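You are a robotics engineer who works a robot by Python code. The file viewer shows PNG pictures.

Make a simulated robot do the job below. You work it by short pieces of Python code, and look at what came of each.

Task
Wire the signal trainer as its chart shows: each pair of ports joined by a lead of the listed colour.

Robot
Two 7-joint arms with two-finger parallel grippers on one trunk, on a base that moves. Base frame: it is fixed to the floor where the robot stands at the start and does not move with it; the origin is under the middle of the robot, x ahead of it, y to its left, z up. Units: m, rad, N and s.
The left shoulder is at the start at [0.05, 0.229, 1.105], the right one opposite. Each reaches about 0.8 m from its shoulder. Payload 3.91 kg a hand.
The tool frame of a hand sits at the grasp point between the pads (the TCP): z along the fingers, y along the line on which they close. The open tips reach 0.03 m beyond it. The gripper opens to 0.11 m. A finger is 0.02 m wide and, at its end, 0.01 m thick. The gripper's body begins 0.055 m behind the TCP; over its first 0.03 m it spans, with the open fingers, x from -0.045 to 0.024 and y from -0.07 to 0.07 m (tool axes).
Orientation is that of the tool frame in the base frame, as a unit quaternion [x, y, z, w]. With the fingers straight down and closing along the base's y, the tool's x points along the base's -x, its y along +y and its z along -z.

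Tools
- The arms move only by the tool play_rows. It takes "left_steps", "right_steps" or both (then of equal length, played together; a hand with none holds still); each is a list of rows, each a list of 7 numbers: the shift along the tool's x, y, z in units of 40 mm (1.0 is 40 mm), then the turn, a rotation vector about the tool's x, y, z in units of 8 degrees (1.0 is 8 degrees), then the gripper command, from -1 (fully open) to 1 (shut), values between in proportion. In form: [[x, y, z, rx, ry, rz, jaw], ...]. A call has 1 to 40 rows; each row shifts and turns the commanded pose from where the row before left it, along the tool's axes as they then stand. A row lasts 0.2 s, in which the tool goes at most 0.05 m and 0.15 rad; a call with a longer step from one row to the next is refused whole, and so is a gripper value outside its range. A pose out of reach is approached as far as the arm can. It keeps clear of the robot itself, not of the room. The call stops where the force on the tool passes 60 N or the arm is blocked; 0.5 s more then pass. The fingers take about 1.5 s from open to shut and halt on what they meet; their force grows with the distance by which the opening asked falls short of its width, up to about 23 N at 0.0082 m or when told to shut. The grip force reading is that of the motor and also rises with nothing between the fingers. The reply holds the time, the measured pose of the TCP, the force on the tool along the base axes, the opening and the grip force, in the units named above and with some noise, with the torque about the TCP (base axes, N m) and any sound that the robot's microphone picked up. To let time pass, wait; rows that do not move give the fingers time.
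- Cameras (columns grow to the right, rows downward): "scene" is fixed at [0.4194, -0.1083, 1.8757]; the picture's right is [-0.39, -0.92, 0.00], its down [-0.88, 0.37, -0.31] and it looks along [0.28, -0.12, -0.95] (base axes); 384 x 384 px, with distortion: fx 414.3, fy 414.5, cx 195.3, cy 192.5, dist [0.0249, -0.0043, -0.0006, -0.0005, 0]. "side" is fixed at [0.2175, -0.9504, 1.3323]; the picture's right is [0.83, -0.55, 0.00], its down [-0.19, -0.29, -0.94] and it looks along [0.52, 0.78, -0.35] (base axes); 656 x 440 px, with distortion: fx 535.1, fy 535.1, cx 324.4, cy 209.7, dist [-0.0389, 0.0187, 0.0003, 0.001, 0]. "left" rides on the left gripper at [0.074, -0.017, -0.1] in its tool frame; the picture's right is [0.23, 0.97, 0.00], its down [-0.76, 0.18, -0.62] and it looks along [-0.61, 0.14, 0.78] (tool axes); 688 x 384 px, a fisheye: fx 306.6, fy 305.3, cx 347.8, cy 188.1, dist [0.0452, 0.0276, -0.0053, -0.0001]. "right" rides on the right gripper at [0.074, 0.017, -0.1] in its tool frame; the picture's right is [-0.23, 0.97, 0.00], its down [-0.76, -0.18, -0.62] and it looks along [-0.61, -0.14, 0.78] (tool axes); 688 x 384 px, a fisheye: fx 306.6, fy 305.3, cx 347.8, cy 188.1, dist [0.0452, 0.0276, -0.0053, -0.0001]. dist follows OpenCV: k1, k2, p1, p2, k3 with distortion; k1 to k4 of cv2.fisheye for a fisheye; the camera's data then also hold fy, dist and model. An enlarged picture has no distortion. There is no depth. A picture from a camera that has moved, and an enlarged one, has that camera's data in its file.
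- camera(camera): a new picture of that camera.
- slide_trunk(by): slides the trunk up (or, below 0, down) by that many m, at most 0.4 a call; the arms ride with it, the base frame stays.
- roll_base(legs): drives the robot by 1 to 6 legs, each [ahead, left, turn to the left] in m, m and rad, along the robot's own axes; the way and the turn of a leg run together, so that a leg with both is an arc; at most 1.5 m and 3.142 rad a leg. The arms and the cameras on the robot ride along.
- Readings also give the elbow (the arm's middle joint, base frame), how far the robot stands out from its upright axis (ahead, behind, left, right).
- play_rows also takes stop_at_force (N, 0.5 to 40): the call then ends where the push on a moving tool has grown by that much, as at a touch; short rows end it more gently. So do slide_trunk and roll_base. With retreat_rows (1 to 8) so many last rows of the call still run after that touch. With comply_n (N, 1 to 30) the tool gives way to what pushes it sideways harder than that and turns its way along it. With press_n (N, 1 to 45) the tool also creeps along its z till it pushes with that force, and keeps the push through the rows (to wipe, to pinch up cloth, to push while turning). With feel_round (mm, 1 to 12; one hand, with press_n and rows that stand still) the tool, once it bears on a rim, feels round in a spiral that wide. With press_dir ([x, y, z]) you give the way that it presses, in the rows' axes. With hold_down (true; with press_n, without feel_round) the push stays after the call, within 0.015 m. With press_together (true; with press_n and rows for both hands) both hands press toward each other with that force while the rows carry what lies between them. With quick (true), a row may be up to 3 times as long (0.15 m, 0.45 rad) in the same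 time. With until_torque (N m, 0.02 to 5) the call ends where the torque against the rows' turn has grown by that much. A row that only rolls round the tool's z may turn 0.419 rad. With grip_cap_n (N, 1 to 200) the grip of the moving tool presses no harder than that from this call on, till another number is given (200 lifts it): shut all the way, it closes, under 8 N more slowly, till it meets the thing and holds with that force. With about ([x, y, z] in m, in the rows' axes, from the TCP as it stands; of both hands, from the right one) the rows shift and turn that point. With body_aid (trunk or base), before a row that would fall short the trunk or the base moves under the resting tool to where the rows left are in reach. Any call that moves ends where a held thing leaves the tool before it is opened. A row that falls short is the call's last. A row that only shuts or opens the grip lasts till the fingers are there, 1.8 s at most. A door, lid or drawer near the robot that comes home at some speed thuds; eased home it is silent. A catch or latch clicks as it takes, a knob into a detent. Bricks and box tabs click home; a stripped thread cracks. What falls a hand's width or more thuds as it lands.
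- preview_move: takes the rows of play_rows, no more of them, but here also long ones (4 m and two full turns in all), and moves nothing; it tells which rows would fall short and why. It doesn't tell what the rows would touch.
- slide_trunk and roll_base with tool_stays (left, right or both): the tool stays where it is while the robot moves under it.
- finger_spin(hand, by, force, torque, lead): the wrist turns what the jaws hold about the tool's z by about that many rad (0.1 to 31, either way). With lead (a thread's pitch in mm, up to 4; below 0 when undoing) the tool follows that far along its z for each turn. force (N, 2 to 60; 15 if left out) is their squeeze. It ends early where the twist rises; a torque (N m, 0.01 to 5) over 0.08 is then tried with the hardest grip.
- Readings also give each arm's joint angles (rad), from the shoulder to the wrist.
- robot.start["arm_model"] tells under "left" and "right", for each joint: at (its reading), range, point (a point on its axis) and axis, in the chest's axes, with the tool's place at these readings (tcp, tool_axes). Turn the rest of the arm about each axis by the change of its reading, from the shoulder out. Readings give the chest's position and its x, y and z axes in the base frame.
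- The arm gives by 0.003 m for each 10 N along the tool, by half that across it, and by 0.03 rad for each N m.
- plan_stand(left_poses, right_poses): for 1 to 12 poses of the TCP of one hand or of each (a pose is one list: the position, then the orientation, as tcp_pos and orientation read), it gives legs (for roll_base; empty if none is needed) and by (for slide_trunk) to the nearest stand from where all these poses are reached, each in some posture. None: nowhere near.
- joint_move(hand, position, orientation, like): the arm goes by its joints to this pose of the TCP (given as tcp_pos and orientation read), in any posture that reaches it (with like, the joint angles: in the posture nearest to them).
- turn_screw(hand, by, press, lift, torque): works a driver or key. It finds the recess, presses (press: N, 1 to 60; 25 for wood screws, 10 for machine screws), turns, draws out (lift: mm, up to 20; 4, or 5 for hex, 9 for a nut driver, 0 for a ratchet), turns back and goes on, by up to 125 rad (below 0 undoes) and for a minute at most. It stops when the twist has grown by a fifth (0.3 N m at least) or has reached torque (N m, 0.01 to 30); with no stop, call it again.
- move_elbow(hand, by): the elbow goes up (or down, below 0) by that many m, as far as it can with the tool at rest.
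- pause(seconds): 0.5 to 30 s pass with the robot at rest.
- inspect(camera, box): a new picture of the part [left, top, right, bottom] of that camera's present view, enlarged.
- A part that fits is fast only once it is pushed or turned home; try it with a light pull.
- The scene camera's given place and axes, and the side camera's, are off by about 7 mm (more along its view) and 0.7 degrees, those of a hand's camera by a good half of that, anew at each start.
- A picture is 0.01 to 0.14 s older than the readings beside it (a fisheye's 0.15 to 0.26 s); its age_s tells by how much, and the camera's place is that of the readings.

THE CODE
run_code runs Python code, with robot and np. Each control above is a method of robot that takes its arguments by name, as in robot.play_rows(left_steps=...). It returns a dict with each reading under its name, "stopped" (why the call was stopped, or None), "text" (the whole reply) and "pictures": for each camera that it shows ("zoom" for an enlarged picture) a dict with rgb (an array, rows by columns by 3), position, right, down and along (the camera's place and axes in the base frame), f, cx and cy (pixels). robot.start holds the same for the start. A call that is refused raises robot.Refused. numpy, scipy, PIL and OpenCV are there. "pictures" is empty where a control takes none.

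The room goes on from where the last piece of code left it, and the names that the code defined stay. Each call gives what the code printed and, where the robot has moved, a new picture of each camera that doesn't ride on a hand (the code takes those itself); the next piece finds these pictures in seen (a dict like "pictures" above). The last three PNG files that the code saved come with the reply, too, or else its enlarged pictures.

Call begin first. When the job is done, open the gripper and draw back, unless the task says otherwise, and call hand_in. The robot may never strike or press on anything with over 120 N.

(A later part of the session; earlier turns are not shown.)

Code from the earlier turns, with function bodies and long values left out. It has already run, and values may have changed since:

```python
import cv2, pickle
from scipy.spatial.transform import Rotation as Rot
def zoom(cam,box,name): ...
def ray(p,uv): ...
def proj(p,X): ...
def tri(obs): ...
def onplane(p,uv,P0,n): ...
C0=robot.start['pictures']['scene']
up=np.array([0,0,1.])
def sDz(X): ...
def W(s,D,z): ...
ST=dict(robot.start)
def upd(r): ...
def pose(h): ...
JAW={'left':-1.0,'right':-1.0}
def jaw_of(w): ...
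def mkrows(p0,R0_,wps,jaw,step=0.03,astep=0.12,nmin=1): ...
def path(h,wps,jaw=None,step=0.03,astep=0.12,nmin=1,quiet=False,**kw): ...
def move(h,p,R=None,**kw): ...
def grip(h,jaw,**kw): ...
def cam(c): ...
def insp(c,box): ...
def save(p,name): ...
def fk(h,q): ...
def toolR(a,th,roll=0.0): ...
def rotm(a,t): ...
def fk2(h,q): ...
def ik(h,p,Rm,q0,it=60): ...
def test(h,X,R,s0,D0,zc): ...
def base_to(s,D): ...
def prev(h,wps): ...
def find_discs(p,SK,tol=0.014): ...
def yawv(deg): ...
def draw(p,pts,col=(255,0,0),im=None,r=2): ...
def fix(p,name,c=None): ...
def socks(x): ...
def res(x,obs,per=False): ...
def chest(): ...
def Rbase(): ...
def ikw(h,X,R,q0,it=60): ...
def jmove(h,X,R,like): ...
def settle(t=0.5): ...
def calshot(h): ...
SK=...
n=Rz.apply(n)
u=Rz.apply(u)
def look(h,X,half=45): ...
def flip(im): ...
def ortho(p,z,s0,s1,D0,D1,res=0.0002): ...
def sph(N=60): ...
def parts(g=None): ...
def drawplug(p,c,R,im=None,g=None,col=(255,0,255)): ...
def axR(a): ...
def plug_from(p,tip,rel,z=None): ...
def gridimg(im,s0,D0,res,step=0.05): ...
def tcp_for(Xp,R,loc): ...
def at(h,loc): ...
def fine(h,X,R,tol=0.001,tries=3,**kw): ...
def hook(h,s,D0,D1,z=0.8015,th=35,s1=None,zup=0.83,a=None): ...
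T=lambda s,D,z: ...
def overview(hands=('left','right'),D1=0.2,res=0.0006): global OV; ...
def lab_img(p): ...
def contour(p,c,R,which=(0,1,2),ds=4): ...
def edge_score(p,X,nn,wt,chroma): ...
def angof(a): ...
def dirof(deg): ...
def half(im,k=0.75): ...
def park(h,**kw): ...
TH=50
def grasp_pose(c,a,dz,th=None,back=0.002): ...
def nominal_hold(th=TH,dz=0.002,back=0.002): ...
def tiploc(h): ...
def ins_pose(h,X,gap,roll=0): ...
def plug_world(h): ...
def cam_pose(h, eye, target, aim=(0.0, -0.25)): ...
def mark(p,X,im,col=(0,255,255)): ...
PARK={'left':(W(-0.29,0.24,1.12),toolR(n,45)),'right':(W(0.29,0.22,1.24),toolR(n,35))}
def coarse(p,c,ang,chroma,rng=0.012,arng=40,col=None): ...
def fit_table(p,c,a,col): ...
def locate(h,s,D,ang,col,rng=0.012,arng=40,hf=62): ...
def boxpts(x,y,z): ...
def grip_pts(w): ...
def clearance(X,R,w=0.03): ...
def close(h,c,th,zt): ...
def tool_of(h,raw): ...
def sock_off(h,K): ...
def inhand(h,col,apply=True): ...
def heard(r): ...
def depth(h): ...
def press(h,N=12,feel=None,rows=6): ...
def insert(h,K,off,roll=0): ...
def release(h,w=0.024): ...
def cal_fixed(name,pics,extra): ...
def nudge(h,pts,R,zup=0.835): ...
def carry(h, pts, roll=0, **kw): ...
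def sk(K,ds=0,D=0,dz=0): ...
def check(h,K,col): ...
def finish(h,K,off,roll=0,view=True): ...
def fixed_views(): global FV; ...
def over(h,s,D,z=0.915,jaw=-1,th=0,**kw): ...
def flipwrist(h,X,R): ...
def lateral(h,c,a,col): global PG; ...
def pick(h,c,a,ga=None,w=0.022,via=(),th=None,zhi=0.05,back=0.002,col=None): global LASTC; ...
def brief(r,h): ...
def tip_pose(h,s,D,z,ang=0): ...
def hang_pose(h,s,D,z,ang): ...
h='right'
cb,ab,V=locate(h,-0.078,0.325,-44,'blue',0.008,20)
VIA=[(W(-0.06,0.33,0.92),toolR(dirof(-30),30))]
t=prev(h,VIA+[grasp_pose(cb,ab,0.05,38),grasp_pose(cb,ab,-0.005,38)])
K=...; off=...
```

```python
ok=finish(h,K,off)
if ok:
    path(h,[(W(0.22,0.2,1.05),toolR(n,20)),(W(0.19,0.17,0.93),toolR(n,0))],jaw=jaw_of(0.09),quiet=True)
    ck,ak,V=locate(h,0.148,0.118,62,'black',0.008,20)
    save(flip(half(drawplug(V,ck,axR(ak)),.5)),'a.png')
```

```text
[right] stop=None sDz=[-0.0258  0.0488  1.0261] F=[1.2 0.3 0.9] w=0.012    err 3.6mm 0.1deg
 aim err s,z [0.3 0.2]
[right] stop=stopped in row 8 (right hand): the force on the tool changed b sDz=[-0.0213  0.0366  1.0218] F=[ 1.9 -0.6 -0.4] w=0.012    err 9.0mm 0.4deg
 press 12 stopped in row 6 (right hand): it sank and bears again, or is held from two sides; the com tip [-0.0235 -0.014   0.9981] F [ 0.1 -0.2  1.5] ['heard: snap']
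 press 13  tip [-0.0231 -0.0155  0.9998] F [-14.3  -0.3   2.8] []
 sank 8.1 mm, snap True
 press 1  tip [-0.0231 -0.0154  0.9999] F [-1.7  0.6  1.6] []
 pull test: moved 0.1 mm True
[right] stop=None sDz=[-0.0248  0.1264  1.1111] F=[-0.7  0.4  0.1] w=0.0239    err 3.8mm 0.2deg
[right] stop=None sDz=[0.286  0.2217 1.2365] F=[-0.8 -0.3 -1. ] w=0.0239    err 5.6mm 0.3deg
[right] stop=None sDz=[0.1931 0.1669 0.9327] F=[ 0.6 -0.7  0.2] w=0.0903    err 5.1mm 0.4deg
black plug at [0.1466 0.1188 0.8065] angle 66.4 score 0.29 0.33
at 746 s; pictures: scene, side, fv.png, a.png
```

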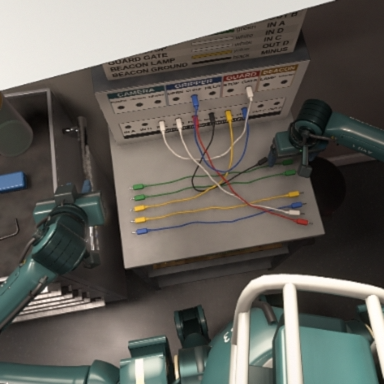

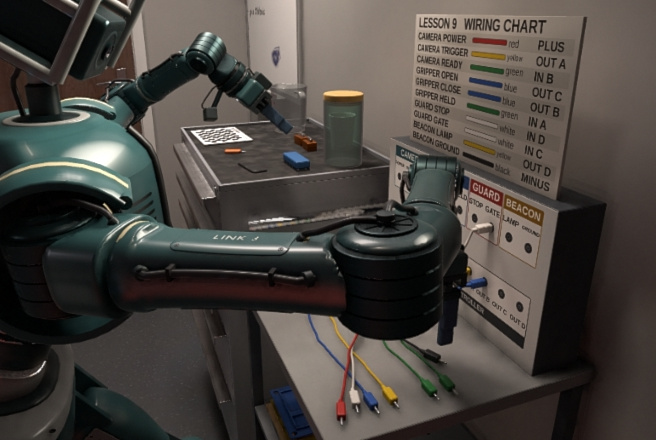

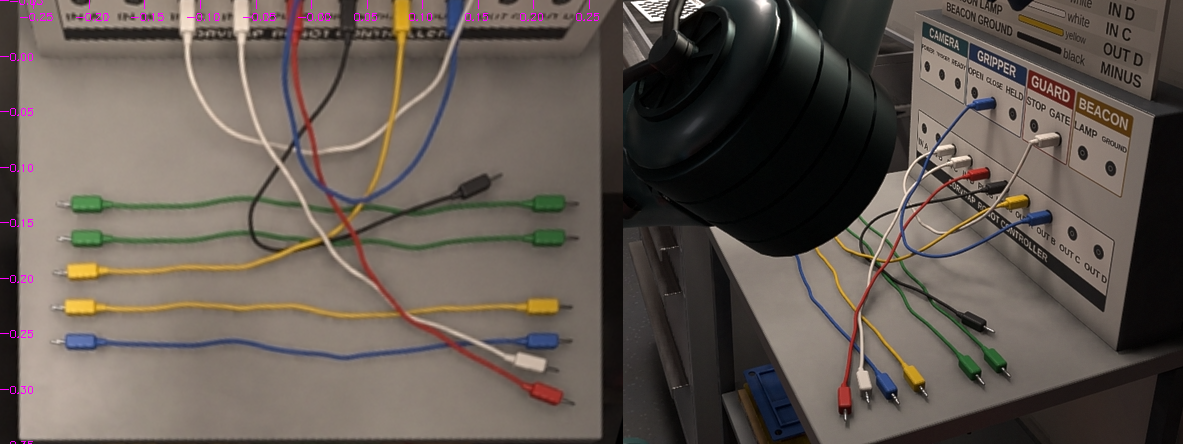

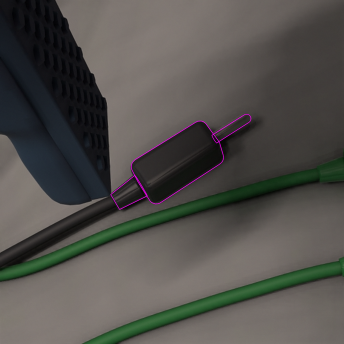

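```python
TIPC=np.array([0,0,0.03])
def vpose(c,ang,z,th=0):
    R=toolR(dirof(ang),th);return tcp_for([c[0],c[1],z],R,TIPC),R
h='right'
path(h,[vpose(ck+0.03*u,88,0.88,-10),vpose(ck,88,0.835,-10)],jaw=jaw_of(0.03),quiet=True,step=0.015)
fine(h,*vpose(ck,88,0.825,-10))
r=move(h,*vpose(ck,88,0.8072,-10),step=0.002,stop_at_force=3);print(sDz(at(h,TIPC)));zg=at(h,TIPC)[2]
grip(h,jaw_of(0.015));grip(h,1);print(ST[h+'_width']);settle()
Va=look(h,ck,50)
assert 0.0105<ST[h+'_width']<0.0135
tg=W(0.212,0.1955,0)
path(h,[vpose(ck,88,0.835,-10),vpose(tg,88,0.835,-10)],step=0.008,quiet=True)
fine(h,*vpose(tg,88,0.823,-10));settle()
Vb=look(h,tg+0.815*up,60)
save(flip(np.hstack([half(Vb['rgb'],.5),half(Va['rgb'],.5)])),'a.png')
```

```text
[right] stop=None sDz=[0.151  0.1204 0.8386] F=[-0.6  0.8  0.3] w=0.0299    err 2.7mm 0.2deg
[0.1458 0.1205 0.8091]
0.012
at 762 s; pictures: scene, side, a.png
```

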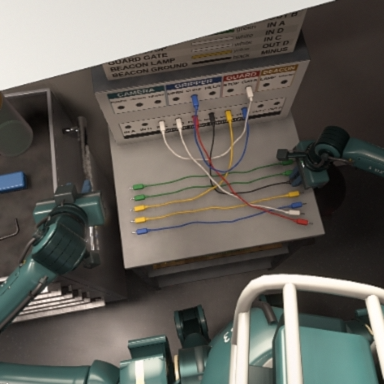

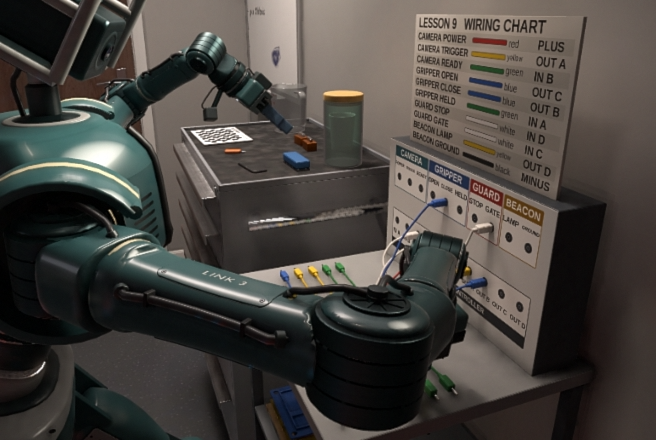

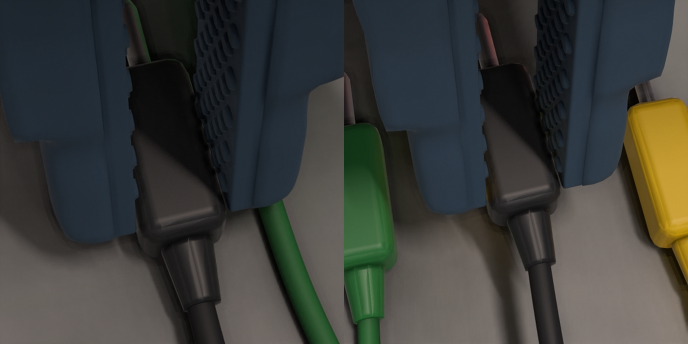

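```python
r=move(h,*vpose(tg,88,zg-0.002,-10),step=0.002,stop_at_force=3);print(sDz(at(h,TIPC)))
grip(h,jaw_of(0.021));move(h,*vpose(tg,88,0.88,-10),step=0.012,quiet=True)
path(h,[(W(0.26,0.22,1.02),toolR(dirof(30),15)),PARK['right']],quiet=True);settle();fixed_views()
h='left'
path(h,[(W(-0.22,0.2,1.0),toolR(n,20)),(W(-0.21,0.165,0.915),toolR(n,0))],jaw=-1,quiet=True);print(ST['left_joint angles'])
cg,ag,V=locate(h,-0.204,0.135,-90,'green',0.006,12)
save(flip(half(drawplug(V,cg,axR(ag)),.5)),'a.png')
```

```text
[right] stop=stopped in row 9 (right hand): the force on the tool changed b sDz=[0.2145 0.195  0.8382] F=[ 0.1 -0.9  1.4] w=0.0119    err 3.2mm 0.4deg
[0.2092 0.1953 0.8087]
[left] stop=None sDz=[-0.2097  0.165   0.9119] F=[ 0.1  0.5 -0.8] w=0.1097    err 3.1mm 0.2deg
[1.539, 0.81, -1.548, 1.656, 1.55, -1.576, 0.857]
green plug at [-0.2033  0.1342  0.8065] angle -90.5 score 0.28 0.38
at 774 s; pictures: scene, side, fv.png, a.png
```

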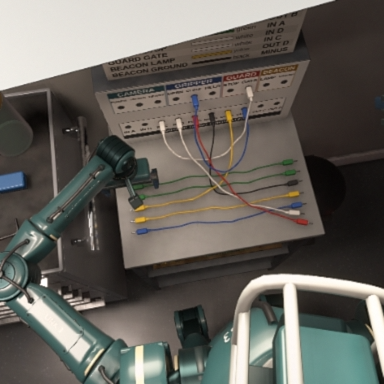

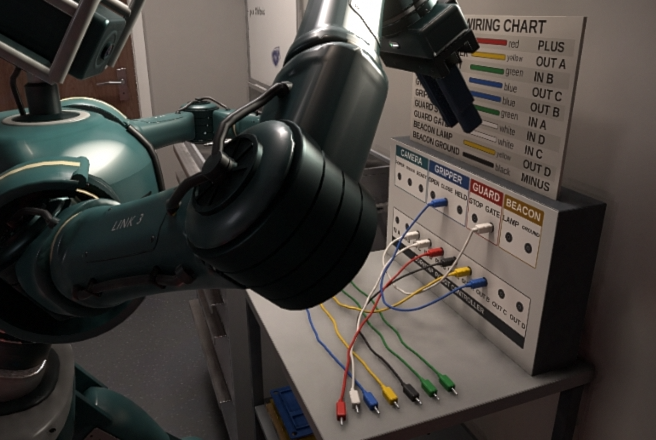

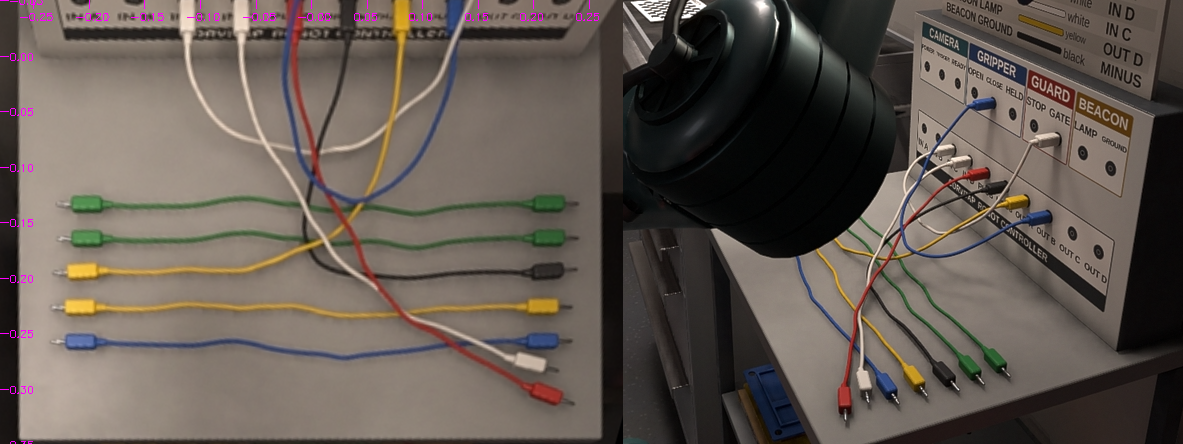

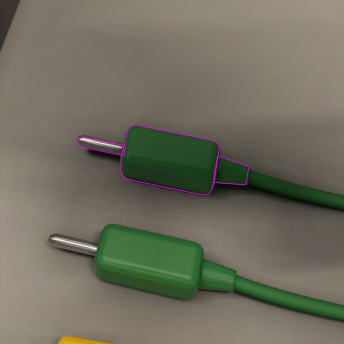

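```python
tip=sDz(cg+ag*0.024);print(tip)
move(h,W(-0.21,0.175,0.915),toolR(dirof(-12),25),jaw=1,quiet=True)
nudge(h,[(tip[0]-0.005,tip[1]+0.012,0.803),(tip[0]-0.003,tip[1]-0.008,0.803),(tip[0]+0.004,tip[1]-0.030,0.803)],toolR(dirof(-10),45))
move(h,W(-0.215,0.15,0.90),toolR(n,25),quiet=True);over(h,-0.215,0.15)
cg,ag,V=locate(h,-0.2,0.11,-70,'green',0.014,32)
save(flip(half(drawplug(V,cg,axR(ag)),.5)),'a.png')
```

```text
[-0.2273  0.1344  0.8065]
left-most s of body -0.2890208314748171
[left] stop=None sDz=[-0.2211  0.1219  0.8669] F=[-0.9 -0.1  0.5] w=0.0    err 3.7mm 0.2deg
left nudge [-0.2318  0.1467  0.8029] [-0.2233  0.1044  0.8029]
green plug at [-0.1968  0.1101  0.8065] angle -64.9 score 0.32 0.41
at 789 s; pictures: scene, side, a.png
```

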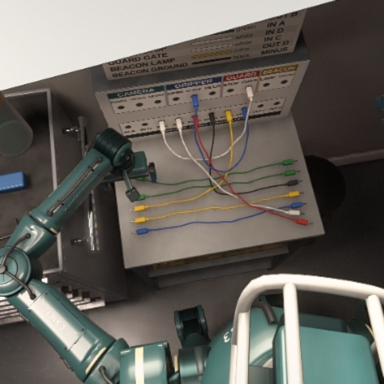

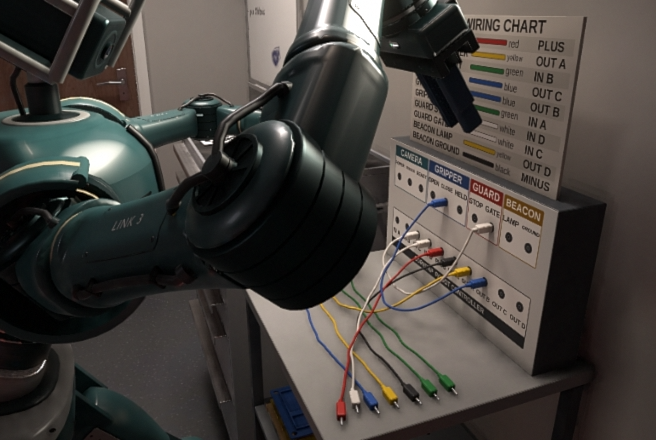

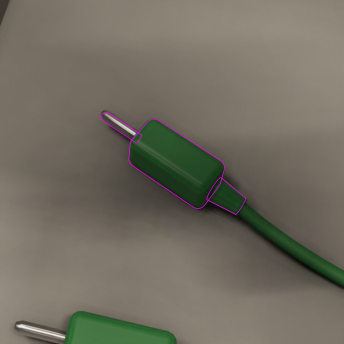

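```python
pick(h,cg,ag,ga=-46,w=0.029,via=[(W(-0.205,0.15,0.90),toolR(dirof(-25),35))],zhi=0.04,col='green');print(ST['left_joint angles'])
wp=[tip_pose(h,-0.26,0.09,0.87,-46),tip_pose(h,-0.285,0.09,0.95,-46),tip_pose(h,-0.32,0.09,1.04,-46),tip_pose(h,-0.31,0.08,1.14,-40),tip_pose(h,-0.26,0.07,1.24,-30)]
t=prev(h,wp);print(t)
if t.startswith('every'):
    r=path(h,wp,step=0.01,astep=0.06,stop_at_force=4);settle(2)
```

```text
[left] stop=None sDz=[-0.1825  0.1228  0.8449] F=[-0.5 -0.1  0.2] w=0.0284    err 3.2mm 0.3deg
pre-grasp: left -1.2 up -0.2 score 0.30
[left] stop=stopped in row 13 (left hand): the force on the tool changed b sDz=[-0.1837  0.1204  0.827 ] F=[-1.1  0.2  0.7] w=0.0283    err 5.3mm 0.4deg
touch [-0.1957  0.1089  0.8001] off [1.5309 0.5168]
held: width 0.0119 force 22.1 dz 0.7 back 0.5
[1.428, 0.522, -1.77, 1.737, 0.644, -1.761, 2.077]
every row is in reach
[left] stop=None sDz=[-0.2357  0.107   1.2628] F=[ 0.5  0.  -0.4] w=0.0119    err 3.1mm 0.1deg
at 821 s; pictures: scene, side, 816_zoom.png
```

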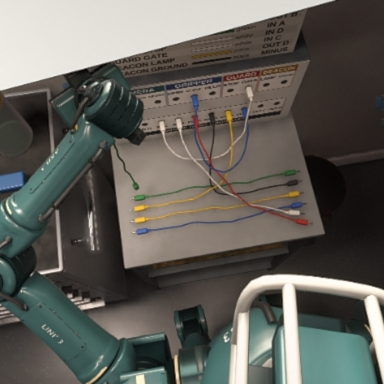

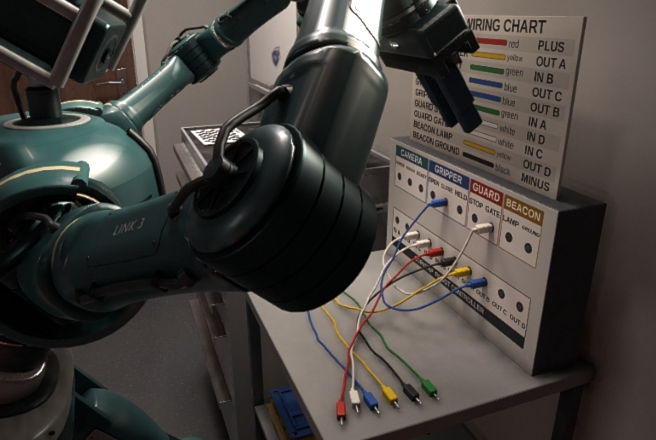

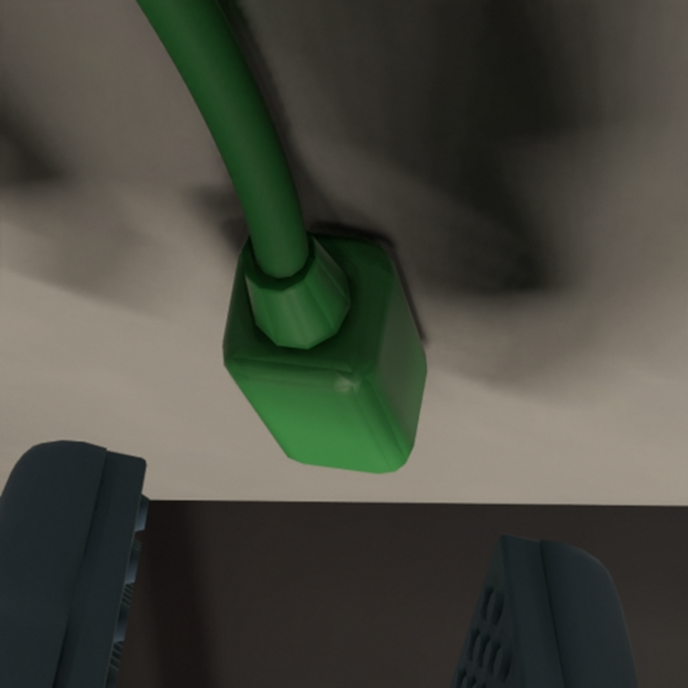

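```python
c0=fix(cam('scene'),'scene');T0=at(h,tiploc(h));X=onplane(c0,(135,186),[0,0,T0[2]-0.385],up);a=dirof(-30)
print(sDz(X),'behind tip',(T0-X)@a,'side',(X-T0)@np.cross(a,up))
HB=(T0-X)@a
def hang_pose(h,s,D,z,ang):
    a=dirof(ang);q=sDz(W(s,D,z)+HB*a);return tip_pose(h,*q,ang)
wp=[hang_pose(h,-0.17,0.29,1.26,0),hang_pose(h,0.045,0.30,1.245,30)]
wp2=[hang_pose(h,0.035,0.30,1.225,30),hang_pose(h,-0.02,0.30,1.185,30),hang_pose(h,-0.07,0.30,1.13,30),hang_pose(h,-0.13,0.28,1.06,20)]
t=prev(h,wp+wp2);print(t)
if t.startswith('every'):
    path(h,wp,step=0.012,astep=0.06,quiet=True);settle(3)
    path(h,wp2,step=0.007,astep=0.06,quiet=True)
    K=('L',0)
    path(h,[tip_pose(h,-0.19,0.12,0.97),tip_pose(h,*sk(K,0,0.05,0.015)),ins_pose(h,SK[K],0.012)],step=0.010,astep=0.06)
    off=check(h,K,'green')
```

```text
[-0.2042  0.1486  0.8567] behind tip 0.0964338101531128 side 0.006463160806687215
every row is in reach
[left] stop=None sDz=[-0.1961  0.0569  0.9211] F=[-0.3  0.6 -0.2] w=0.0119    err 1.4mm 0.1deg
socket offset s,z mm [-0.8 -1.1] from 1 of 1
in-hand shift left,up mm -1.1 0.9
at 847 s; pictures: scene, side, a.png
```

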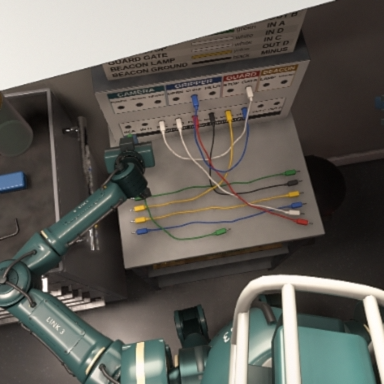

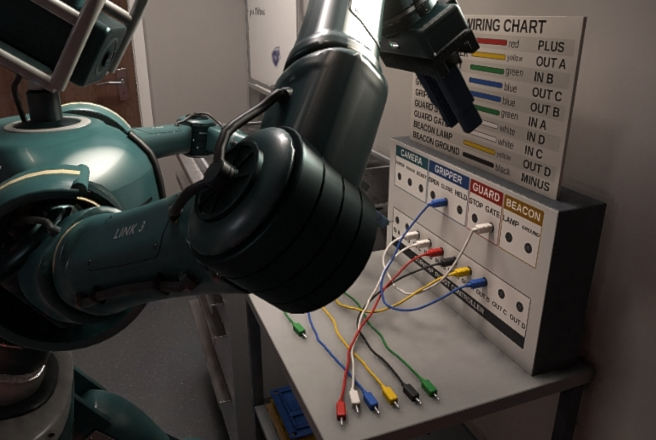

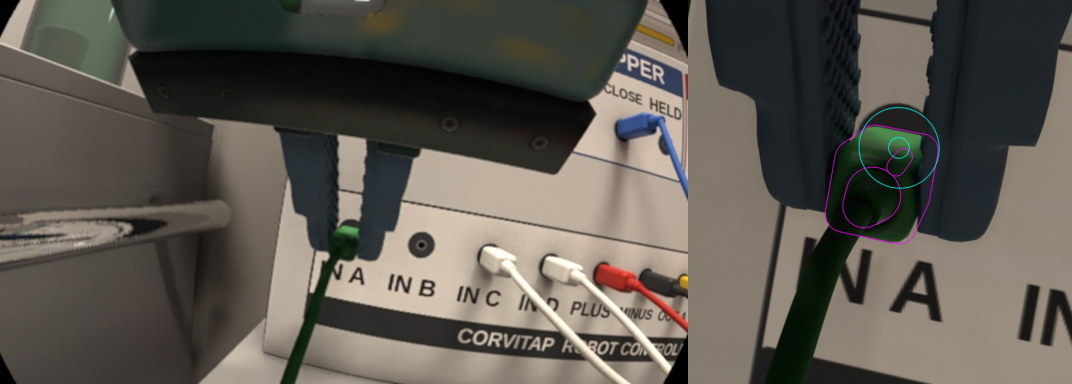

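```python
ok=finish(h,K,off,view=False)
def scene_pt(uv): return sDz(onplane(fix(C0,'scene'),uv,[0,0,0.808],up))
if ok:
    q=scene_pt((220,232));print(q)
    path(h,[(W(-0.10,0.28,1.02),toolR(dirof(15),25)),(W(q[0]-0.02,q[1]+0.01,0.93),toolR(dirof(40),0))],jaw=-1,quiet=True);print(ST['left_joint angles'])
    cg,ag,V=locate(h,q[0],q[1],90,'green',0.010,24)
    save(flip(half(drawplug(V,cg,axR(ag)),.5)),'a.png')
    VIA=[(W(q[0]-0.02,q[1],0.92),toolR(dirof(70),28))]
    print(prev(h,VIA+[grasp_pose(cg,ag,0.05,42),grasp_pose(cg,ag,-0.005,42)]))
```

```text
aim err s,z [ 0.1 -0.7]
[left] stop=stopped in row 5 (left hand): the force on the tool changed by sDz=[-0.1988  0.0439  0.9199] F=[ 2.2 -1.2  1.6] w=0.0119    err 15.3mm 0.4deg
 press 12 stopped in row 6 (left hand): it sank and bears again, or is held from two sides; the comm tip [-0.1994 -0.0094  0.8993] F [ 0.3 -0.6  1.5] ['heard: snap']
 press 13  tip [-0.1975 -0.0088  0.8997] F [-11.7   3.4   3.3] []
 sank 8.0 mm, snap True
 press 1  tip [-0.1975 -0.0087  0.8998] F [0.6 0.8 2.4] []
 pull test: moved -0.0 mm True
[-0.006   0.2948  0.808 ]
[left] stop=None sDz=[-0.0226  0.3062  0.9311] F=[-0.1 -0.7 -0.7] w=0.1098    err 3.8mm 0.6deg
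[1.578, 0.429, -1.499, 2.021, 1.614, -1.637, 0.897]
green plug at [-0.0041  0.2989  0.8065] angle 82.8 score 0.30 0.36
every row is in reach
at 869 s; pictures: scene, side, a.png
```

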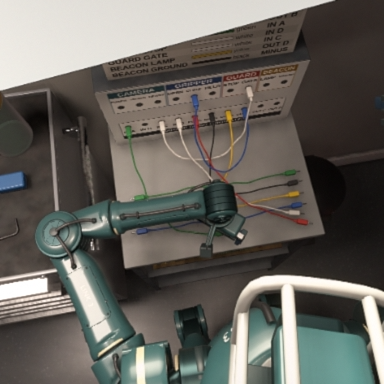

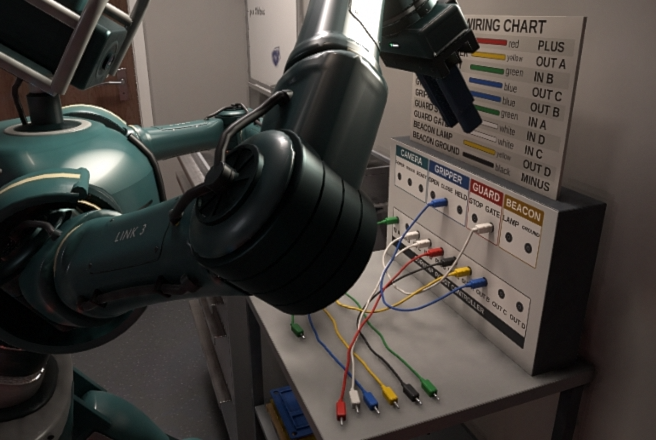

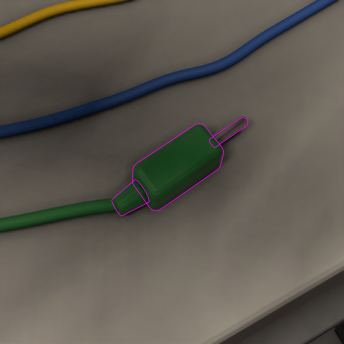

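```python
pick(h,cg,ag,w=0.025,via=VIA,zhi=0.05,col='green',th=42,back=0.003);print(ST['left_joint angles'])
K=('U',5)
path(h,[tip_pose(h,0.02,0.25,0.92,50),tip_pose(h,0.02,0.16,1.0,10),tip_pose(h,*sk(K,0,0.06,0.005)),ins_pose(h,SK[K],0.012)],step=0.013,astep=0.08,quiet=True)
off=check(h,K,'green')
```

```text
[left] stop=None sDz=[-0.0236  0.2975  0.8793] F=[-0.5 -0.4 -0.7] w=0.0255    err 5.2mm 0.4deg
[left] stop=None sDz=[-0.0188  0.3013  0.846 ] F=[-0.1  0.3 -0.5] w=0.0255    err 4.1mm 0.3deg
pre-grasp: left -0.2 up 0.0 score 0.24
[left] stop=stopped in row 13 (left hand): the arm was blocked (forearm on sDz=[-0.0146  0.3083  0.8387] F=[0.  0.6 0. ] w=0.0255    err 17.2mm 0.7deg
touch [-0.002   0.3064  0.8097] off [-7.7757 -3.4629]
Traceback (most recent call last):
  File "code73", line 2, in <module>
    pick(h,cg,ag,w=0.025,via=VIA,zhi=0.05,col='green',th=42,back=0.003);print(ST['left_joint angles'])
    ~~~~^^^^^^^^^^^^^^^^^^^^^^^^^^^^^^^^^^^^^^^^^^^^^^^^^^^^^^^^^^^^^^^
  File "code58", line 28, in pick
    assert r['stopped'] and zt<ZT+0.0036+max(0,dzk),'touch high'
           ^^^^^^^^^^^^^^^^^^^^^^^^^^^^^^^^^^^^^^^^
AssertionError: touch high
at 879 s; hardest press of base, trunk or arm so far: 61 N; pictures: scene, side, 861_zoom.png
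```

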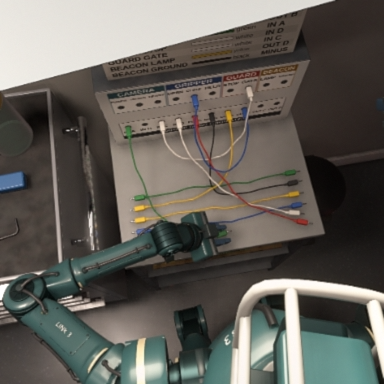

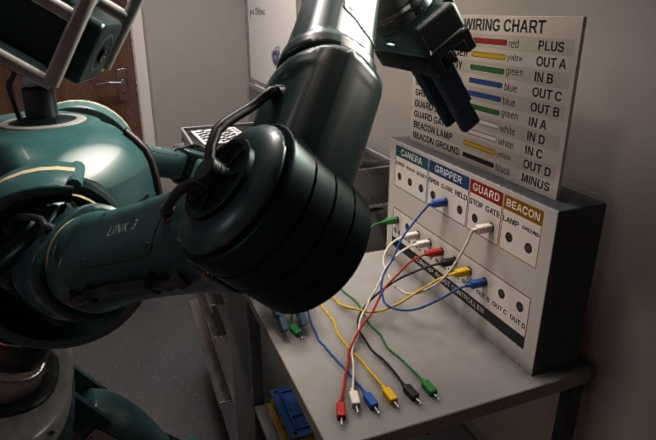

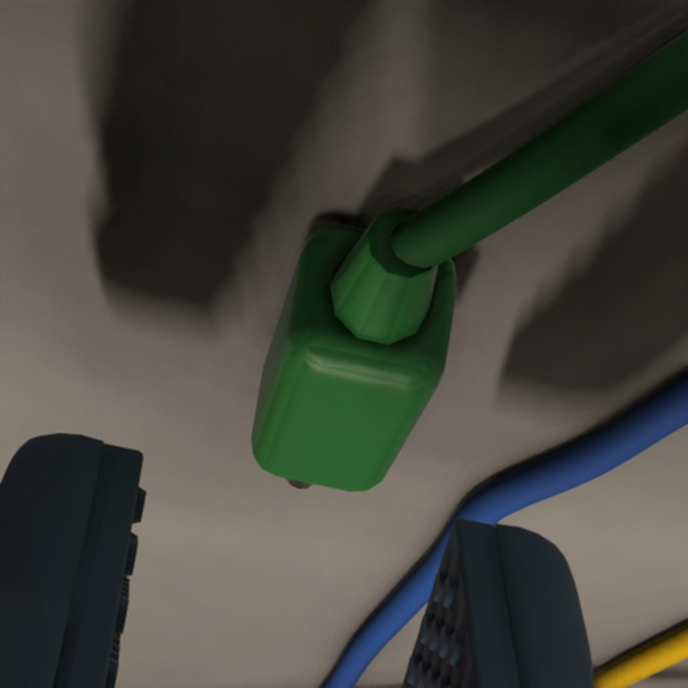

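```python
print(ST['stopped']);print('elbow',sDz(ST['left_elbow']),ST['left_joint angles'])
p,R=pose(h);move(h,p+0.07*up,R,step=0.012);print('elbow',sDz(ST['left_elbow']))
r=upd(robot.move_elbow(hand='left',by=0.12));print(r['stopped'],'elbow',sDz(ST['left_elbow']),ST['left_joint angles'],sDz(pose(h)[0]))
settle();a=cam('scene')
save(np.hstack([cv2.resize(C0['rgb'][80:330,0:130],None,fx=2,fy=2),cv2.resize(a['rgb'][80:330,0:130],None,fx=2,fy=2)]),'a.png')
```

```text
stopped in row 13 (left hand): the arm was blocked (forearm on something outside); the commanded pose is now the measured one
elbow [-0.4291  0.4042  1.0012] [1.096, 0.831, -1.506, 2.175, 1.222, -0.785, -0.122]
[left] stop=None sDz=[-0.0141  0.3044  0.9103] F=[ 0.3 -0.6  0.3] w=0.0255    err 4.2mm 0.3deg
elbow [-0.4314  0.3961  1.0337]
None elbow [-0.4173  0.3776  1.1527] [1.826, 0.777, -2.056, 2.25, 1.501, -0.485, 0.017] [-0.0136  0.3042  0.91  ]
at 883 s; hardest press of base, trunk or arm so far: 61 N; pictures: scene, side, a.png
```

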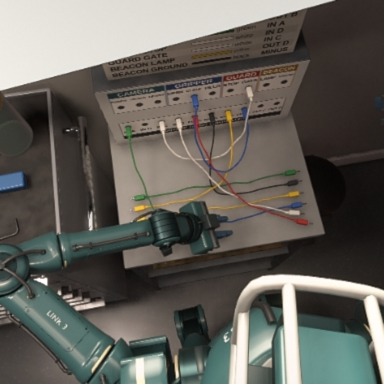

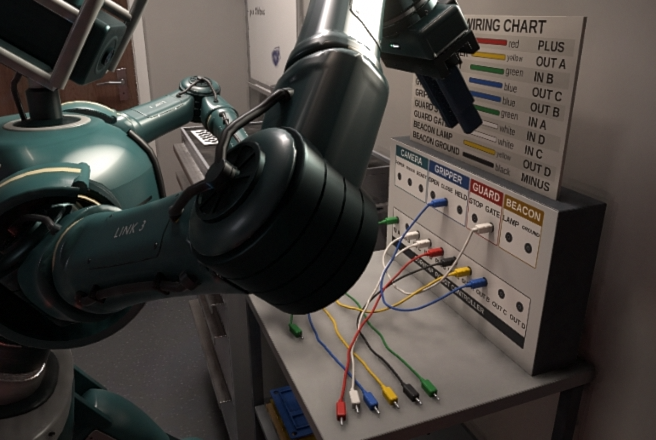

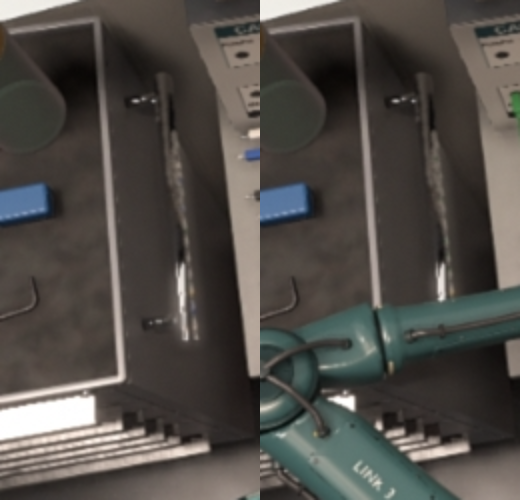

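```python
def armclear(h,q=None):
    c=np.array(ST['chest position']);q=ST[h+'_joint angles'] if q is None else q
    P,_,pts,_=fk2(h,q);pts=sDz(c+pts@Rbase().T);t=np.linspace(0,1,12)[:,None]
    S=np.vstack([pts[1]+(pts[3]-pts[1])*t,pts[3]+(pts[5]-pts[3])*t])
    def dbox(lo,hi): return np.linalg.norm(np.maximum(0,np.maximum(np.array(lo)-S,S-np.array(hi))),axis=1).min()
    return min(dbox([-1,-.3,0],[-.368,.36,.97]),dbox([-.37,-.06,.87],[-.305,.31,.9]),dbox([-.265,-.3,0],[.265,.345,.8]),dbox([-.245,-.15,.8],[.245,0,1.33]),dbox([-.52,-.05,.9],[-.41,.07,1.15]))-0.05
print('clearance at the touch',armclear('left',[1.096,0.831,-1.506,2.175,1.222,-0.785,-0.122]),'now',armclear('left'))
_path=path
def path(h,wps,jaw=None,step=0.03,astep=0.12,nmin=1,quiet=False,**kw):
    if h=='left' and len(wps)>=1:
        # go in short stretches and keep the elbow well above the cabinet
        p,R=pose(h);seq=[]
        for p1,R1 in wps:
            N=int(np.ceil(max(np.linalg.norm(p1-p)/0.08,(R.inv()*R1).magnitude()/0.5,1e-6)));rv=(R.inv()*R1).as_rotvec()
            seq+=[(p+(p1-p)*(i+1)/N,R*Rot.from_rotvec(rv*(i+1)/N)) for i in range(N)];p,R=p1,R1
        for i,w in enumerate(seq):
            if armclear(h)<0.05 and w[0][2]<pose(h)[0][2]+0.01 and np.linalg.norm(w[0]-pose(h)[0])>0.01:
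                upd(robot.move_elbow(hand=h,by=0.07));print('elbow raised',sDz(ST['left_elbow']),round(armclear(h),3))
                assert armclear(h)>0.03
            last=i==len(seq)-1
            r=_path(h,[w],jaw,step,astep,nmin,quiet,**kw) if last else _pq(h,w,jaw,step,astep,**kw)
            if r['stopped']: break
        return r
    return _path(h,wps,jaw,step,astep,nmin,quiet,**kw)
def _pq(h,w,jaw,step,astep,**kw):
    if jaw is not None: JAW[h]=jaw
    r=upd(robot.play_rows(**{h+'_steps':mkrows(*pose(h),[w],JAW[h],step,astep)},**kw))
    if r['stopped']: brief(r,h)
    return r
cg,ag,V=locate(h,-0.004,0.299,83,'green',0.008,16)
pick(h,cg,ag,w=0.025,zhi=0.05,col='green',th=42,back=0.003);print(ST['left_joint angles'],sDz(ST['left_elbow']),armclear(h))
K=('U',5)
path(h,[tip_pose(h,0.02,0.25,0.92,50),tip_pose(h,0.02,0.16,1.0,10),tip_pose(h,*sk(K,0,0.06,0.005)),ins_pose(h,SK[K],0.012)],step=0.013,astep=0.08,quiet=True)
off=check(h,K,'green')
```

```text
clearance at the touch -0.011135756278035147 now 0.10379325938194268
green plug at [-0.0031  0.3016  0.8065] angle 80.0 score 0.21 0.30
pre-grasp: left -0.2 up 0.2 score 0.31
[left] stop=stopped in row 13 (left hand): the force on the tool changed b sDz=[-0.0204  0.3046  0.8295] F=[-0.7 -0.5 -0.2] w=0.0255    err 5.8mm 0.2deg
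touch [-0.0079  0.3024  0.8005] off [0.3077 1.8561]
held: width 0.0119 force 22.7 dz 0.5 back 4.8
[1.693, 0.775, -2.093, 2.224, 1.248, -0.445, 0.166] [-0.4199  0.3755  1.1277] 0.07150404621978919
socket offset s,z mm [0.4 0. ] from 4 of 4
in-hand shift left,up mm -0.5 0.3
at 903 s; hardest press of base, trunk or arm so far: 61 N; pictures: scene, side, a.png
```

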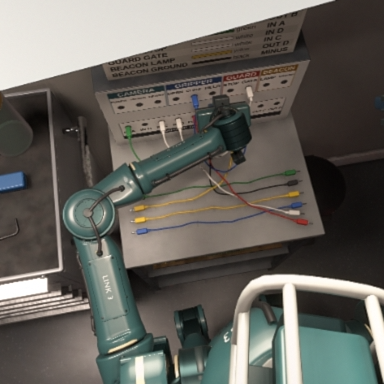

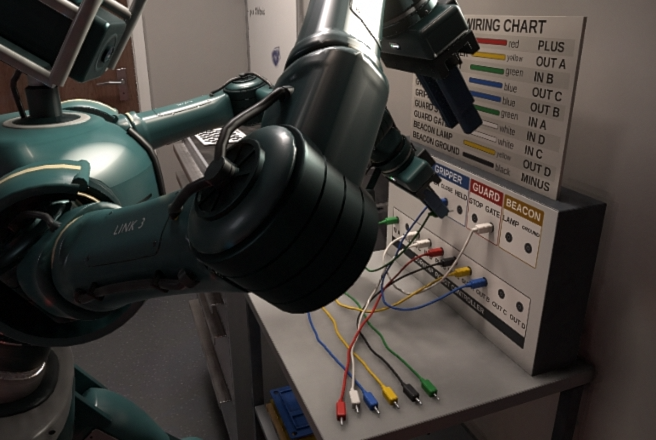

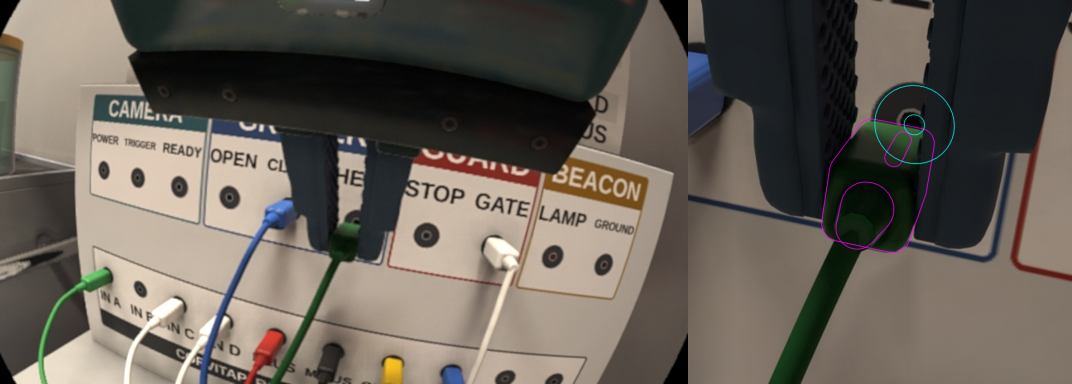

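```python
ok=finish(h,K,off)
if ok:
    h='right'
    path(h,[(W(0.24,0.22,1.05),toolR(n,20)),(W(0.22,0.2,0.92),toolR(n,0))],jaw=-1,quiet=True)
    cg,ag,V=locate(h,0.215,0.164,90,'green',0.006,12)
    tip=sDz(cg+ag*0.024);print(tip)
    move(h,W(0.23,0.2,0.915),toolR(n,25),jaw=1,quiet=True)
    nudge(h,[(tip[0]+0.006,tip[1]+0.012,0.803),(tip[0]+0.003,tip[1]-0.008,0.803),(tip[0]-0.005,tip[1]-0.034,0.803)],toolR(n,45))
    move(h,W(0.225,0.18,0.90),toolR(n,25),quiet=True);over(h,0.225,0.18)
    cg,ag,V=locate(h,0.208,0.138,65,'green',0.014,32)
    save(flip(half(drawplug(V,cg,axR(ag)),.5)),'a.png')
```

```text
[left] stop=None sDz=[0.0251 0.0504 1.0207] F=[ 0.2  0.2 -0.5] w=0.0119    err 3.1mm 0.0deg
[left] stop=None sDz=[0.0228 0.0488 1.0255] F=[0.2 0.1 0.3] w=0.0119    err 3.3mm 0.0deg
 aim err s,z [ 0.9 -0.3]
[left] stop=stopped in row 8 (left hand): the force on the tool changed by sDz=[0.0226 0.0405 1.0223] F=[3.7 0.1 1.1] w=0.0119    err 11.6mm 0.4deg
 press 12 stopped in row 6 (left hand): it sank and bears again, or is held from two sides; the comm tip [ 0.022  -0.0103  0.9995] F [-3.3  1.7  2. ] []
 press 13  tip [ 0.0215 -0.0112  0.9984] F [-12.2   6.2   1.3] []
 press 17  tip [ 0.0218 -0.0133  0.9978] F [-15.7   6.8  -0.2] ['heard: snap']
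 sank 9.0 mm, snap True
 press 1  tip [ 0.0218 -0.0128  0.9991] F [-0.2  0.4  0.9] []
 pull test: moved -0.0 mm True
green plug at [0.2124 0.1638 0.8065] angle 90.7 score 0.30 0.41
[0.2364 0.1641 0.8065]
left-most s of body 0.1784300146021924
[right] stop=None sDz=[0.2414 0.1916 0.85  ] F=[ 0.   0.7 -0.5] w=0.0    err 3.2mm 0.2deg
right nudge [0.2416 0.1758 0.8033] [0.2316 0.1293 0.8029]
green plug at [0.2051 0.1334 0.8065] angle 64.9 score 0.30 0.40
at 959 s; hardest press of base, trunk or arm so far: 61 N; pictures: scene, side, fv.png, a.png
```

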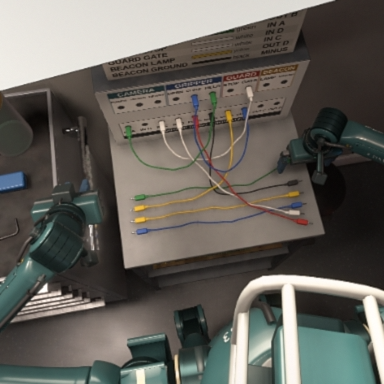

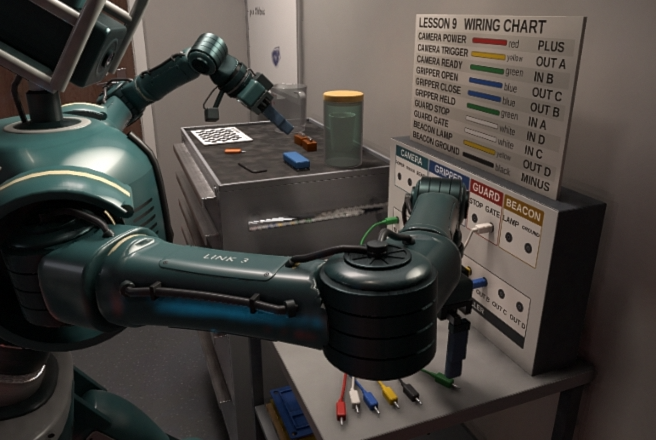

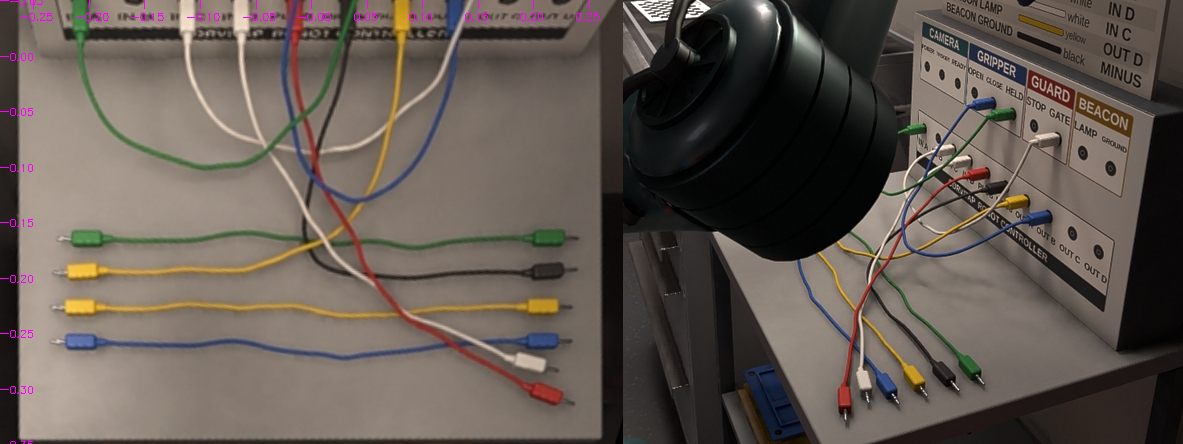

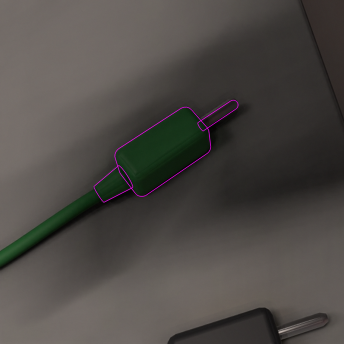

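```python
path('right',[(W(0.36,0.22,1.0),toolR(n,15)),(W(0.50,0.20,1.24),toolR(n,25))],quiet=True);print(ST['right_joint angles'])
h='left'
VIA=[(W(0.0,0.27,1.07),toolR(dirof(20),45)),(W(0.16,0.19,0.96),toolR(dirof(45),TH))]
t=prev(h,VIA+[grasp_pose(cg,dirof(48),0.05),grasp_pose(cg,dirof(48),-0.005)]);print(t)
assert t.startswith('every')
pick(h,cg,ag,ga=48,w=0.029,via=VIA,zhi=0.05,col='green');print(ST['left_joint angles'],armclear(h))
wp=[tip_pose(h,0.29,0.12,0.87,55),tip_pose(h,0.33,0.13,0.96,58),tip_pose(h,0.34,0.14,1.06,58),tip_pose(h,0.32,0.15,1.16,55),tip_pose(h,0.27,0.16,1.245,50)]
t=prev(h,wp);print(t)
if t.startswith('every'):
    r=path(h,wp,step=0.01,astep=0.06,stop_at_force=4);settle(2)
save(np.zeros((4,4,3),np.uint8),'a.png')
```

```text
[right] stop=None sDz=[0.4966 0.1994 1.2402] F=[0.7 0.8 0.8] w=0.1098    err 3.5mm 0.4deg
[2.206, 1.105, -1.396, 1.243, -1.6, 1.936, -3.011]
every row is in reach
pre-grasp: left -2.5 up 1.2 score 0.28
[left] stop=stopped in row 12 (left hand): the force on the tool changed b sDz=[0.1917 0.1486 0.8267] F=[-0.2 -0.9  0.5] w=0.0288    err 4.8mm 0.5deg
touch [0.2042 0.1375 0.7999] off [-0.4124  0.5478]
held: width 0.012 force 22.9 dz 0.7 back 2.5
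[1.443, 0.033, -1.806, 1.449, 0.716, -0.688, 1.052] 0.13460132418228926
every row is in reach
[left] stop=None sDz=[0.2324 0.1895 1.2652] F=[-0.2  0.1  0.9] w=0.012    err 2.2mm 0.3deg
at 1007 s; hardest press of base, trunk or arm so far: 61 N; pictures: scene, side
```

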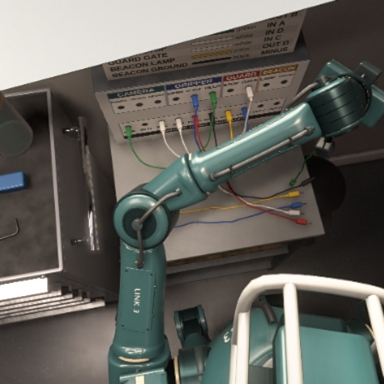

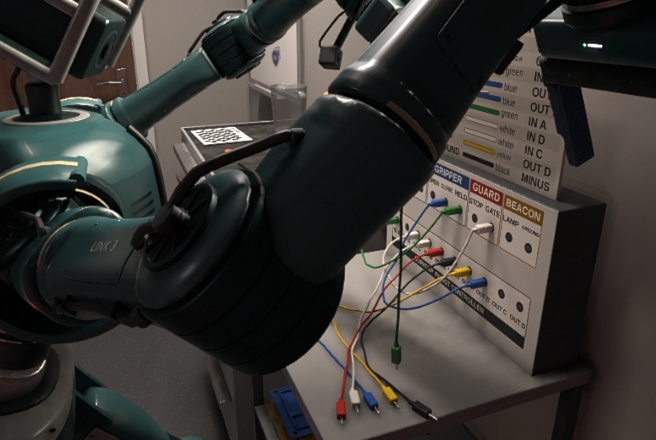

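```python
s0,c0=fix(cam('side'),'side'),fix(cam('scene'),'scene');T0=at(h,tiploc(h));X,e=tri([(s0,(396,354)),(c0,(292,183))]);a=dirof(50)
print(sDz(X),e,'behind tip',(T0-X)@a,'side',(X-T0)@np.cross(a,up),'below',T0[2]-X[2])
HB=(T0-X)@a;dzz=(T0[2]-X[2])-0.379;print(dzz)
wp=[hang_pose(h,0.15,0.29,1.27+dzz,40),hang_pose(h,0.075,0.305,1.245+dzz,30)]
wp2=[hang_pose(h,0.065,0.305,1.225+dzz,30),hang_pose(h,0.01,0.305,1.185+dzz,30),hang_pose(h,-0.04,0.305,1.13+dzz,30),hang_pose(h,-0.10,0.28,1.06+dzz,20)]
t=prev(h,wp+wp2);print(t)
if t.startswith('every') and e[0]<0.005:
    path(h,wp,step=0.012,astep=0.06,quiet=True);settle(3)
    _path(h,wp2,step=0.007,astep=0.06,quiet=True)
    K=('L',1)
    path(h,[tip_pose(h,-0.15,0.12,0.98),tip_pose(h,*sk(K,0,0.05,0.02)),ins_pose(h,SK[K],0.012)],step=0.010,astep=0.06);print(armclear(h))
    off=check(h,K,'green')
```

```text
[0.194  0.2123 0.8662] [0.0007017968899952813, 0.0007017968899950005] behind tip 0.09079929888785526 side -0.007387241183479172 below 0.3781108379184841
-0.000889162081515904
every row is in reach
[left] stop=None sDz=[-0.1531  0.0597  0.9201] F=[-0.1  0.1  0.4] w=0.012    err 1.5mm 0.2deg
0.07789559210131684
no sockets seen
in-hand shift left,up mm -1.2 0.9
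at 1032 s; hardest press of base, trunk or arm so far: 61 N; pictures: scene, side, a.png
```

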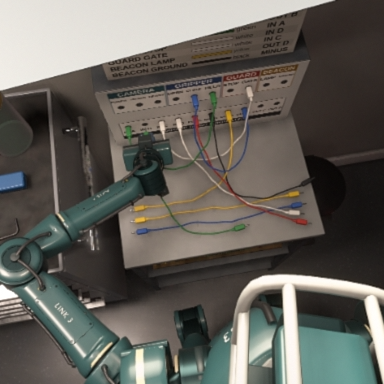

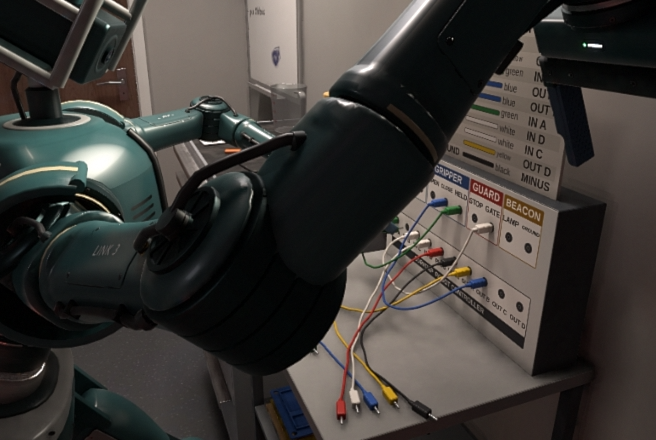

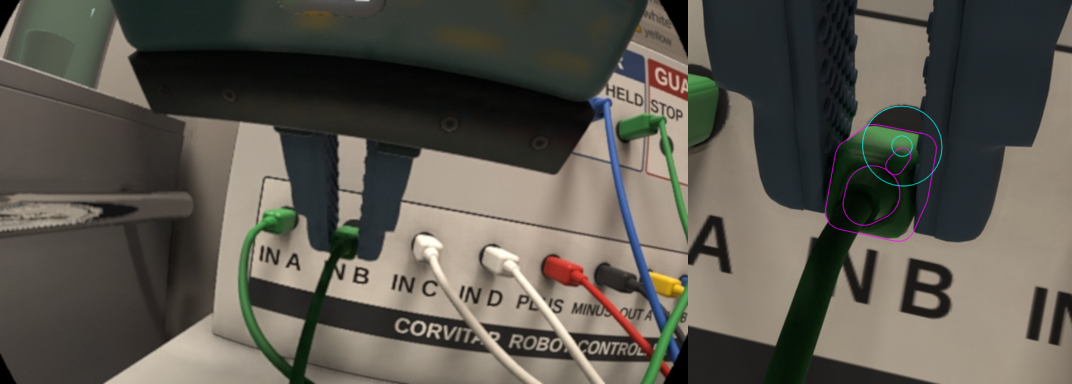

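```python
ok=finish(h,K,off,view=False)
if ok:
    q=scene_pt((239,227));print(q)
    path(h,[(W(-0.06,0.28,1.02),toolR(dirof(15),25)),(W(q[0]-0.02,q[1]+0.01,0.93),toolR(dirof(40),0))],jaw=-1,quiet=True);print(ST['left_joint angles'])
    cg,ag,V=locate(h,q[0],q[1],85,'green',0.010,24)
    save(flip(half(drawplug(V,cg,axR(ag)),.5)),'a.png')
    move(h,W(q[0]-0.02,q[1],0.93),toolR(dirof(75),35),jaw=jaw_of(0.025),quiet=True);print(sDz(ST['left_elbow']),armclear(h))
    if ST['left_elbow'][2]<1.14: upd(robot.move_elbow(hand=h,by=float(1.16-ST['left_elbow'][2])))
    print(sDz(ST['left_elbow']),armclear(h),prev(h,[grasp_pose(cg,ag,0.05,42),grasp_pose(cg,ag,-0.005,42)]))
```

```text
aim err s,z [ 0.2 -2. ]
[left] stop=stopped in row 7 (left hand): the force on the tool changed by sDz=[-0.1537  0.0454  0.9206] F=[ 1.4  0.3 -1. ] w=0.012    err 14.9mm 0.4deg
 press 12 stopped in row 6 (left hand): it sank and bears again, or is held from two sides; the comm tip [-0.1547 -0.0083  0.8981] F [-1.   1.  -0.4] ['heard: snap']
 press 13  tip [-0.1542 -0.0094  0.8996] F [-11.1   5.2   2.5] []
 sank 8.4 mm, snap True
 press 1  tip [-0.1541 -0.0093  0.8997] F [-1.   0.1 -0.9] []
 pull test: moved -0.0 mm True
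[0.0454 0.2902 0.808 ]
[left] stop=None sDz=[0.028  0.3016 0.9318] F=[0.6 0.6 0.2] w=0.11    err 3.5mm 0.3deg
[1.703, 0.265, -1.641, 1.895, 1.677, -1.492, 0.932]
green plug at [0.0479 0.2936 0.8065] angle 89.9 score 0.31 0.38
[-0.3816  0.3445  1.0857] 0.0657673252675635
[-0.3722  0.3452  1.1668] 0.1347649899770646 every row is in reach
at 1072 s; hardest press of base, trunk or arm so far: 61 N; pictures: scene, side, a.png
```

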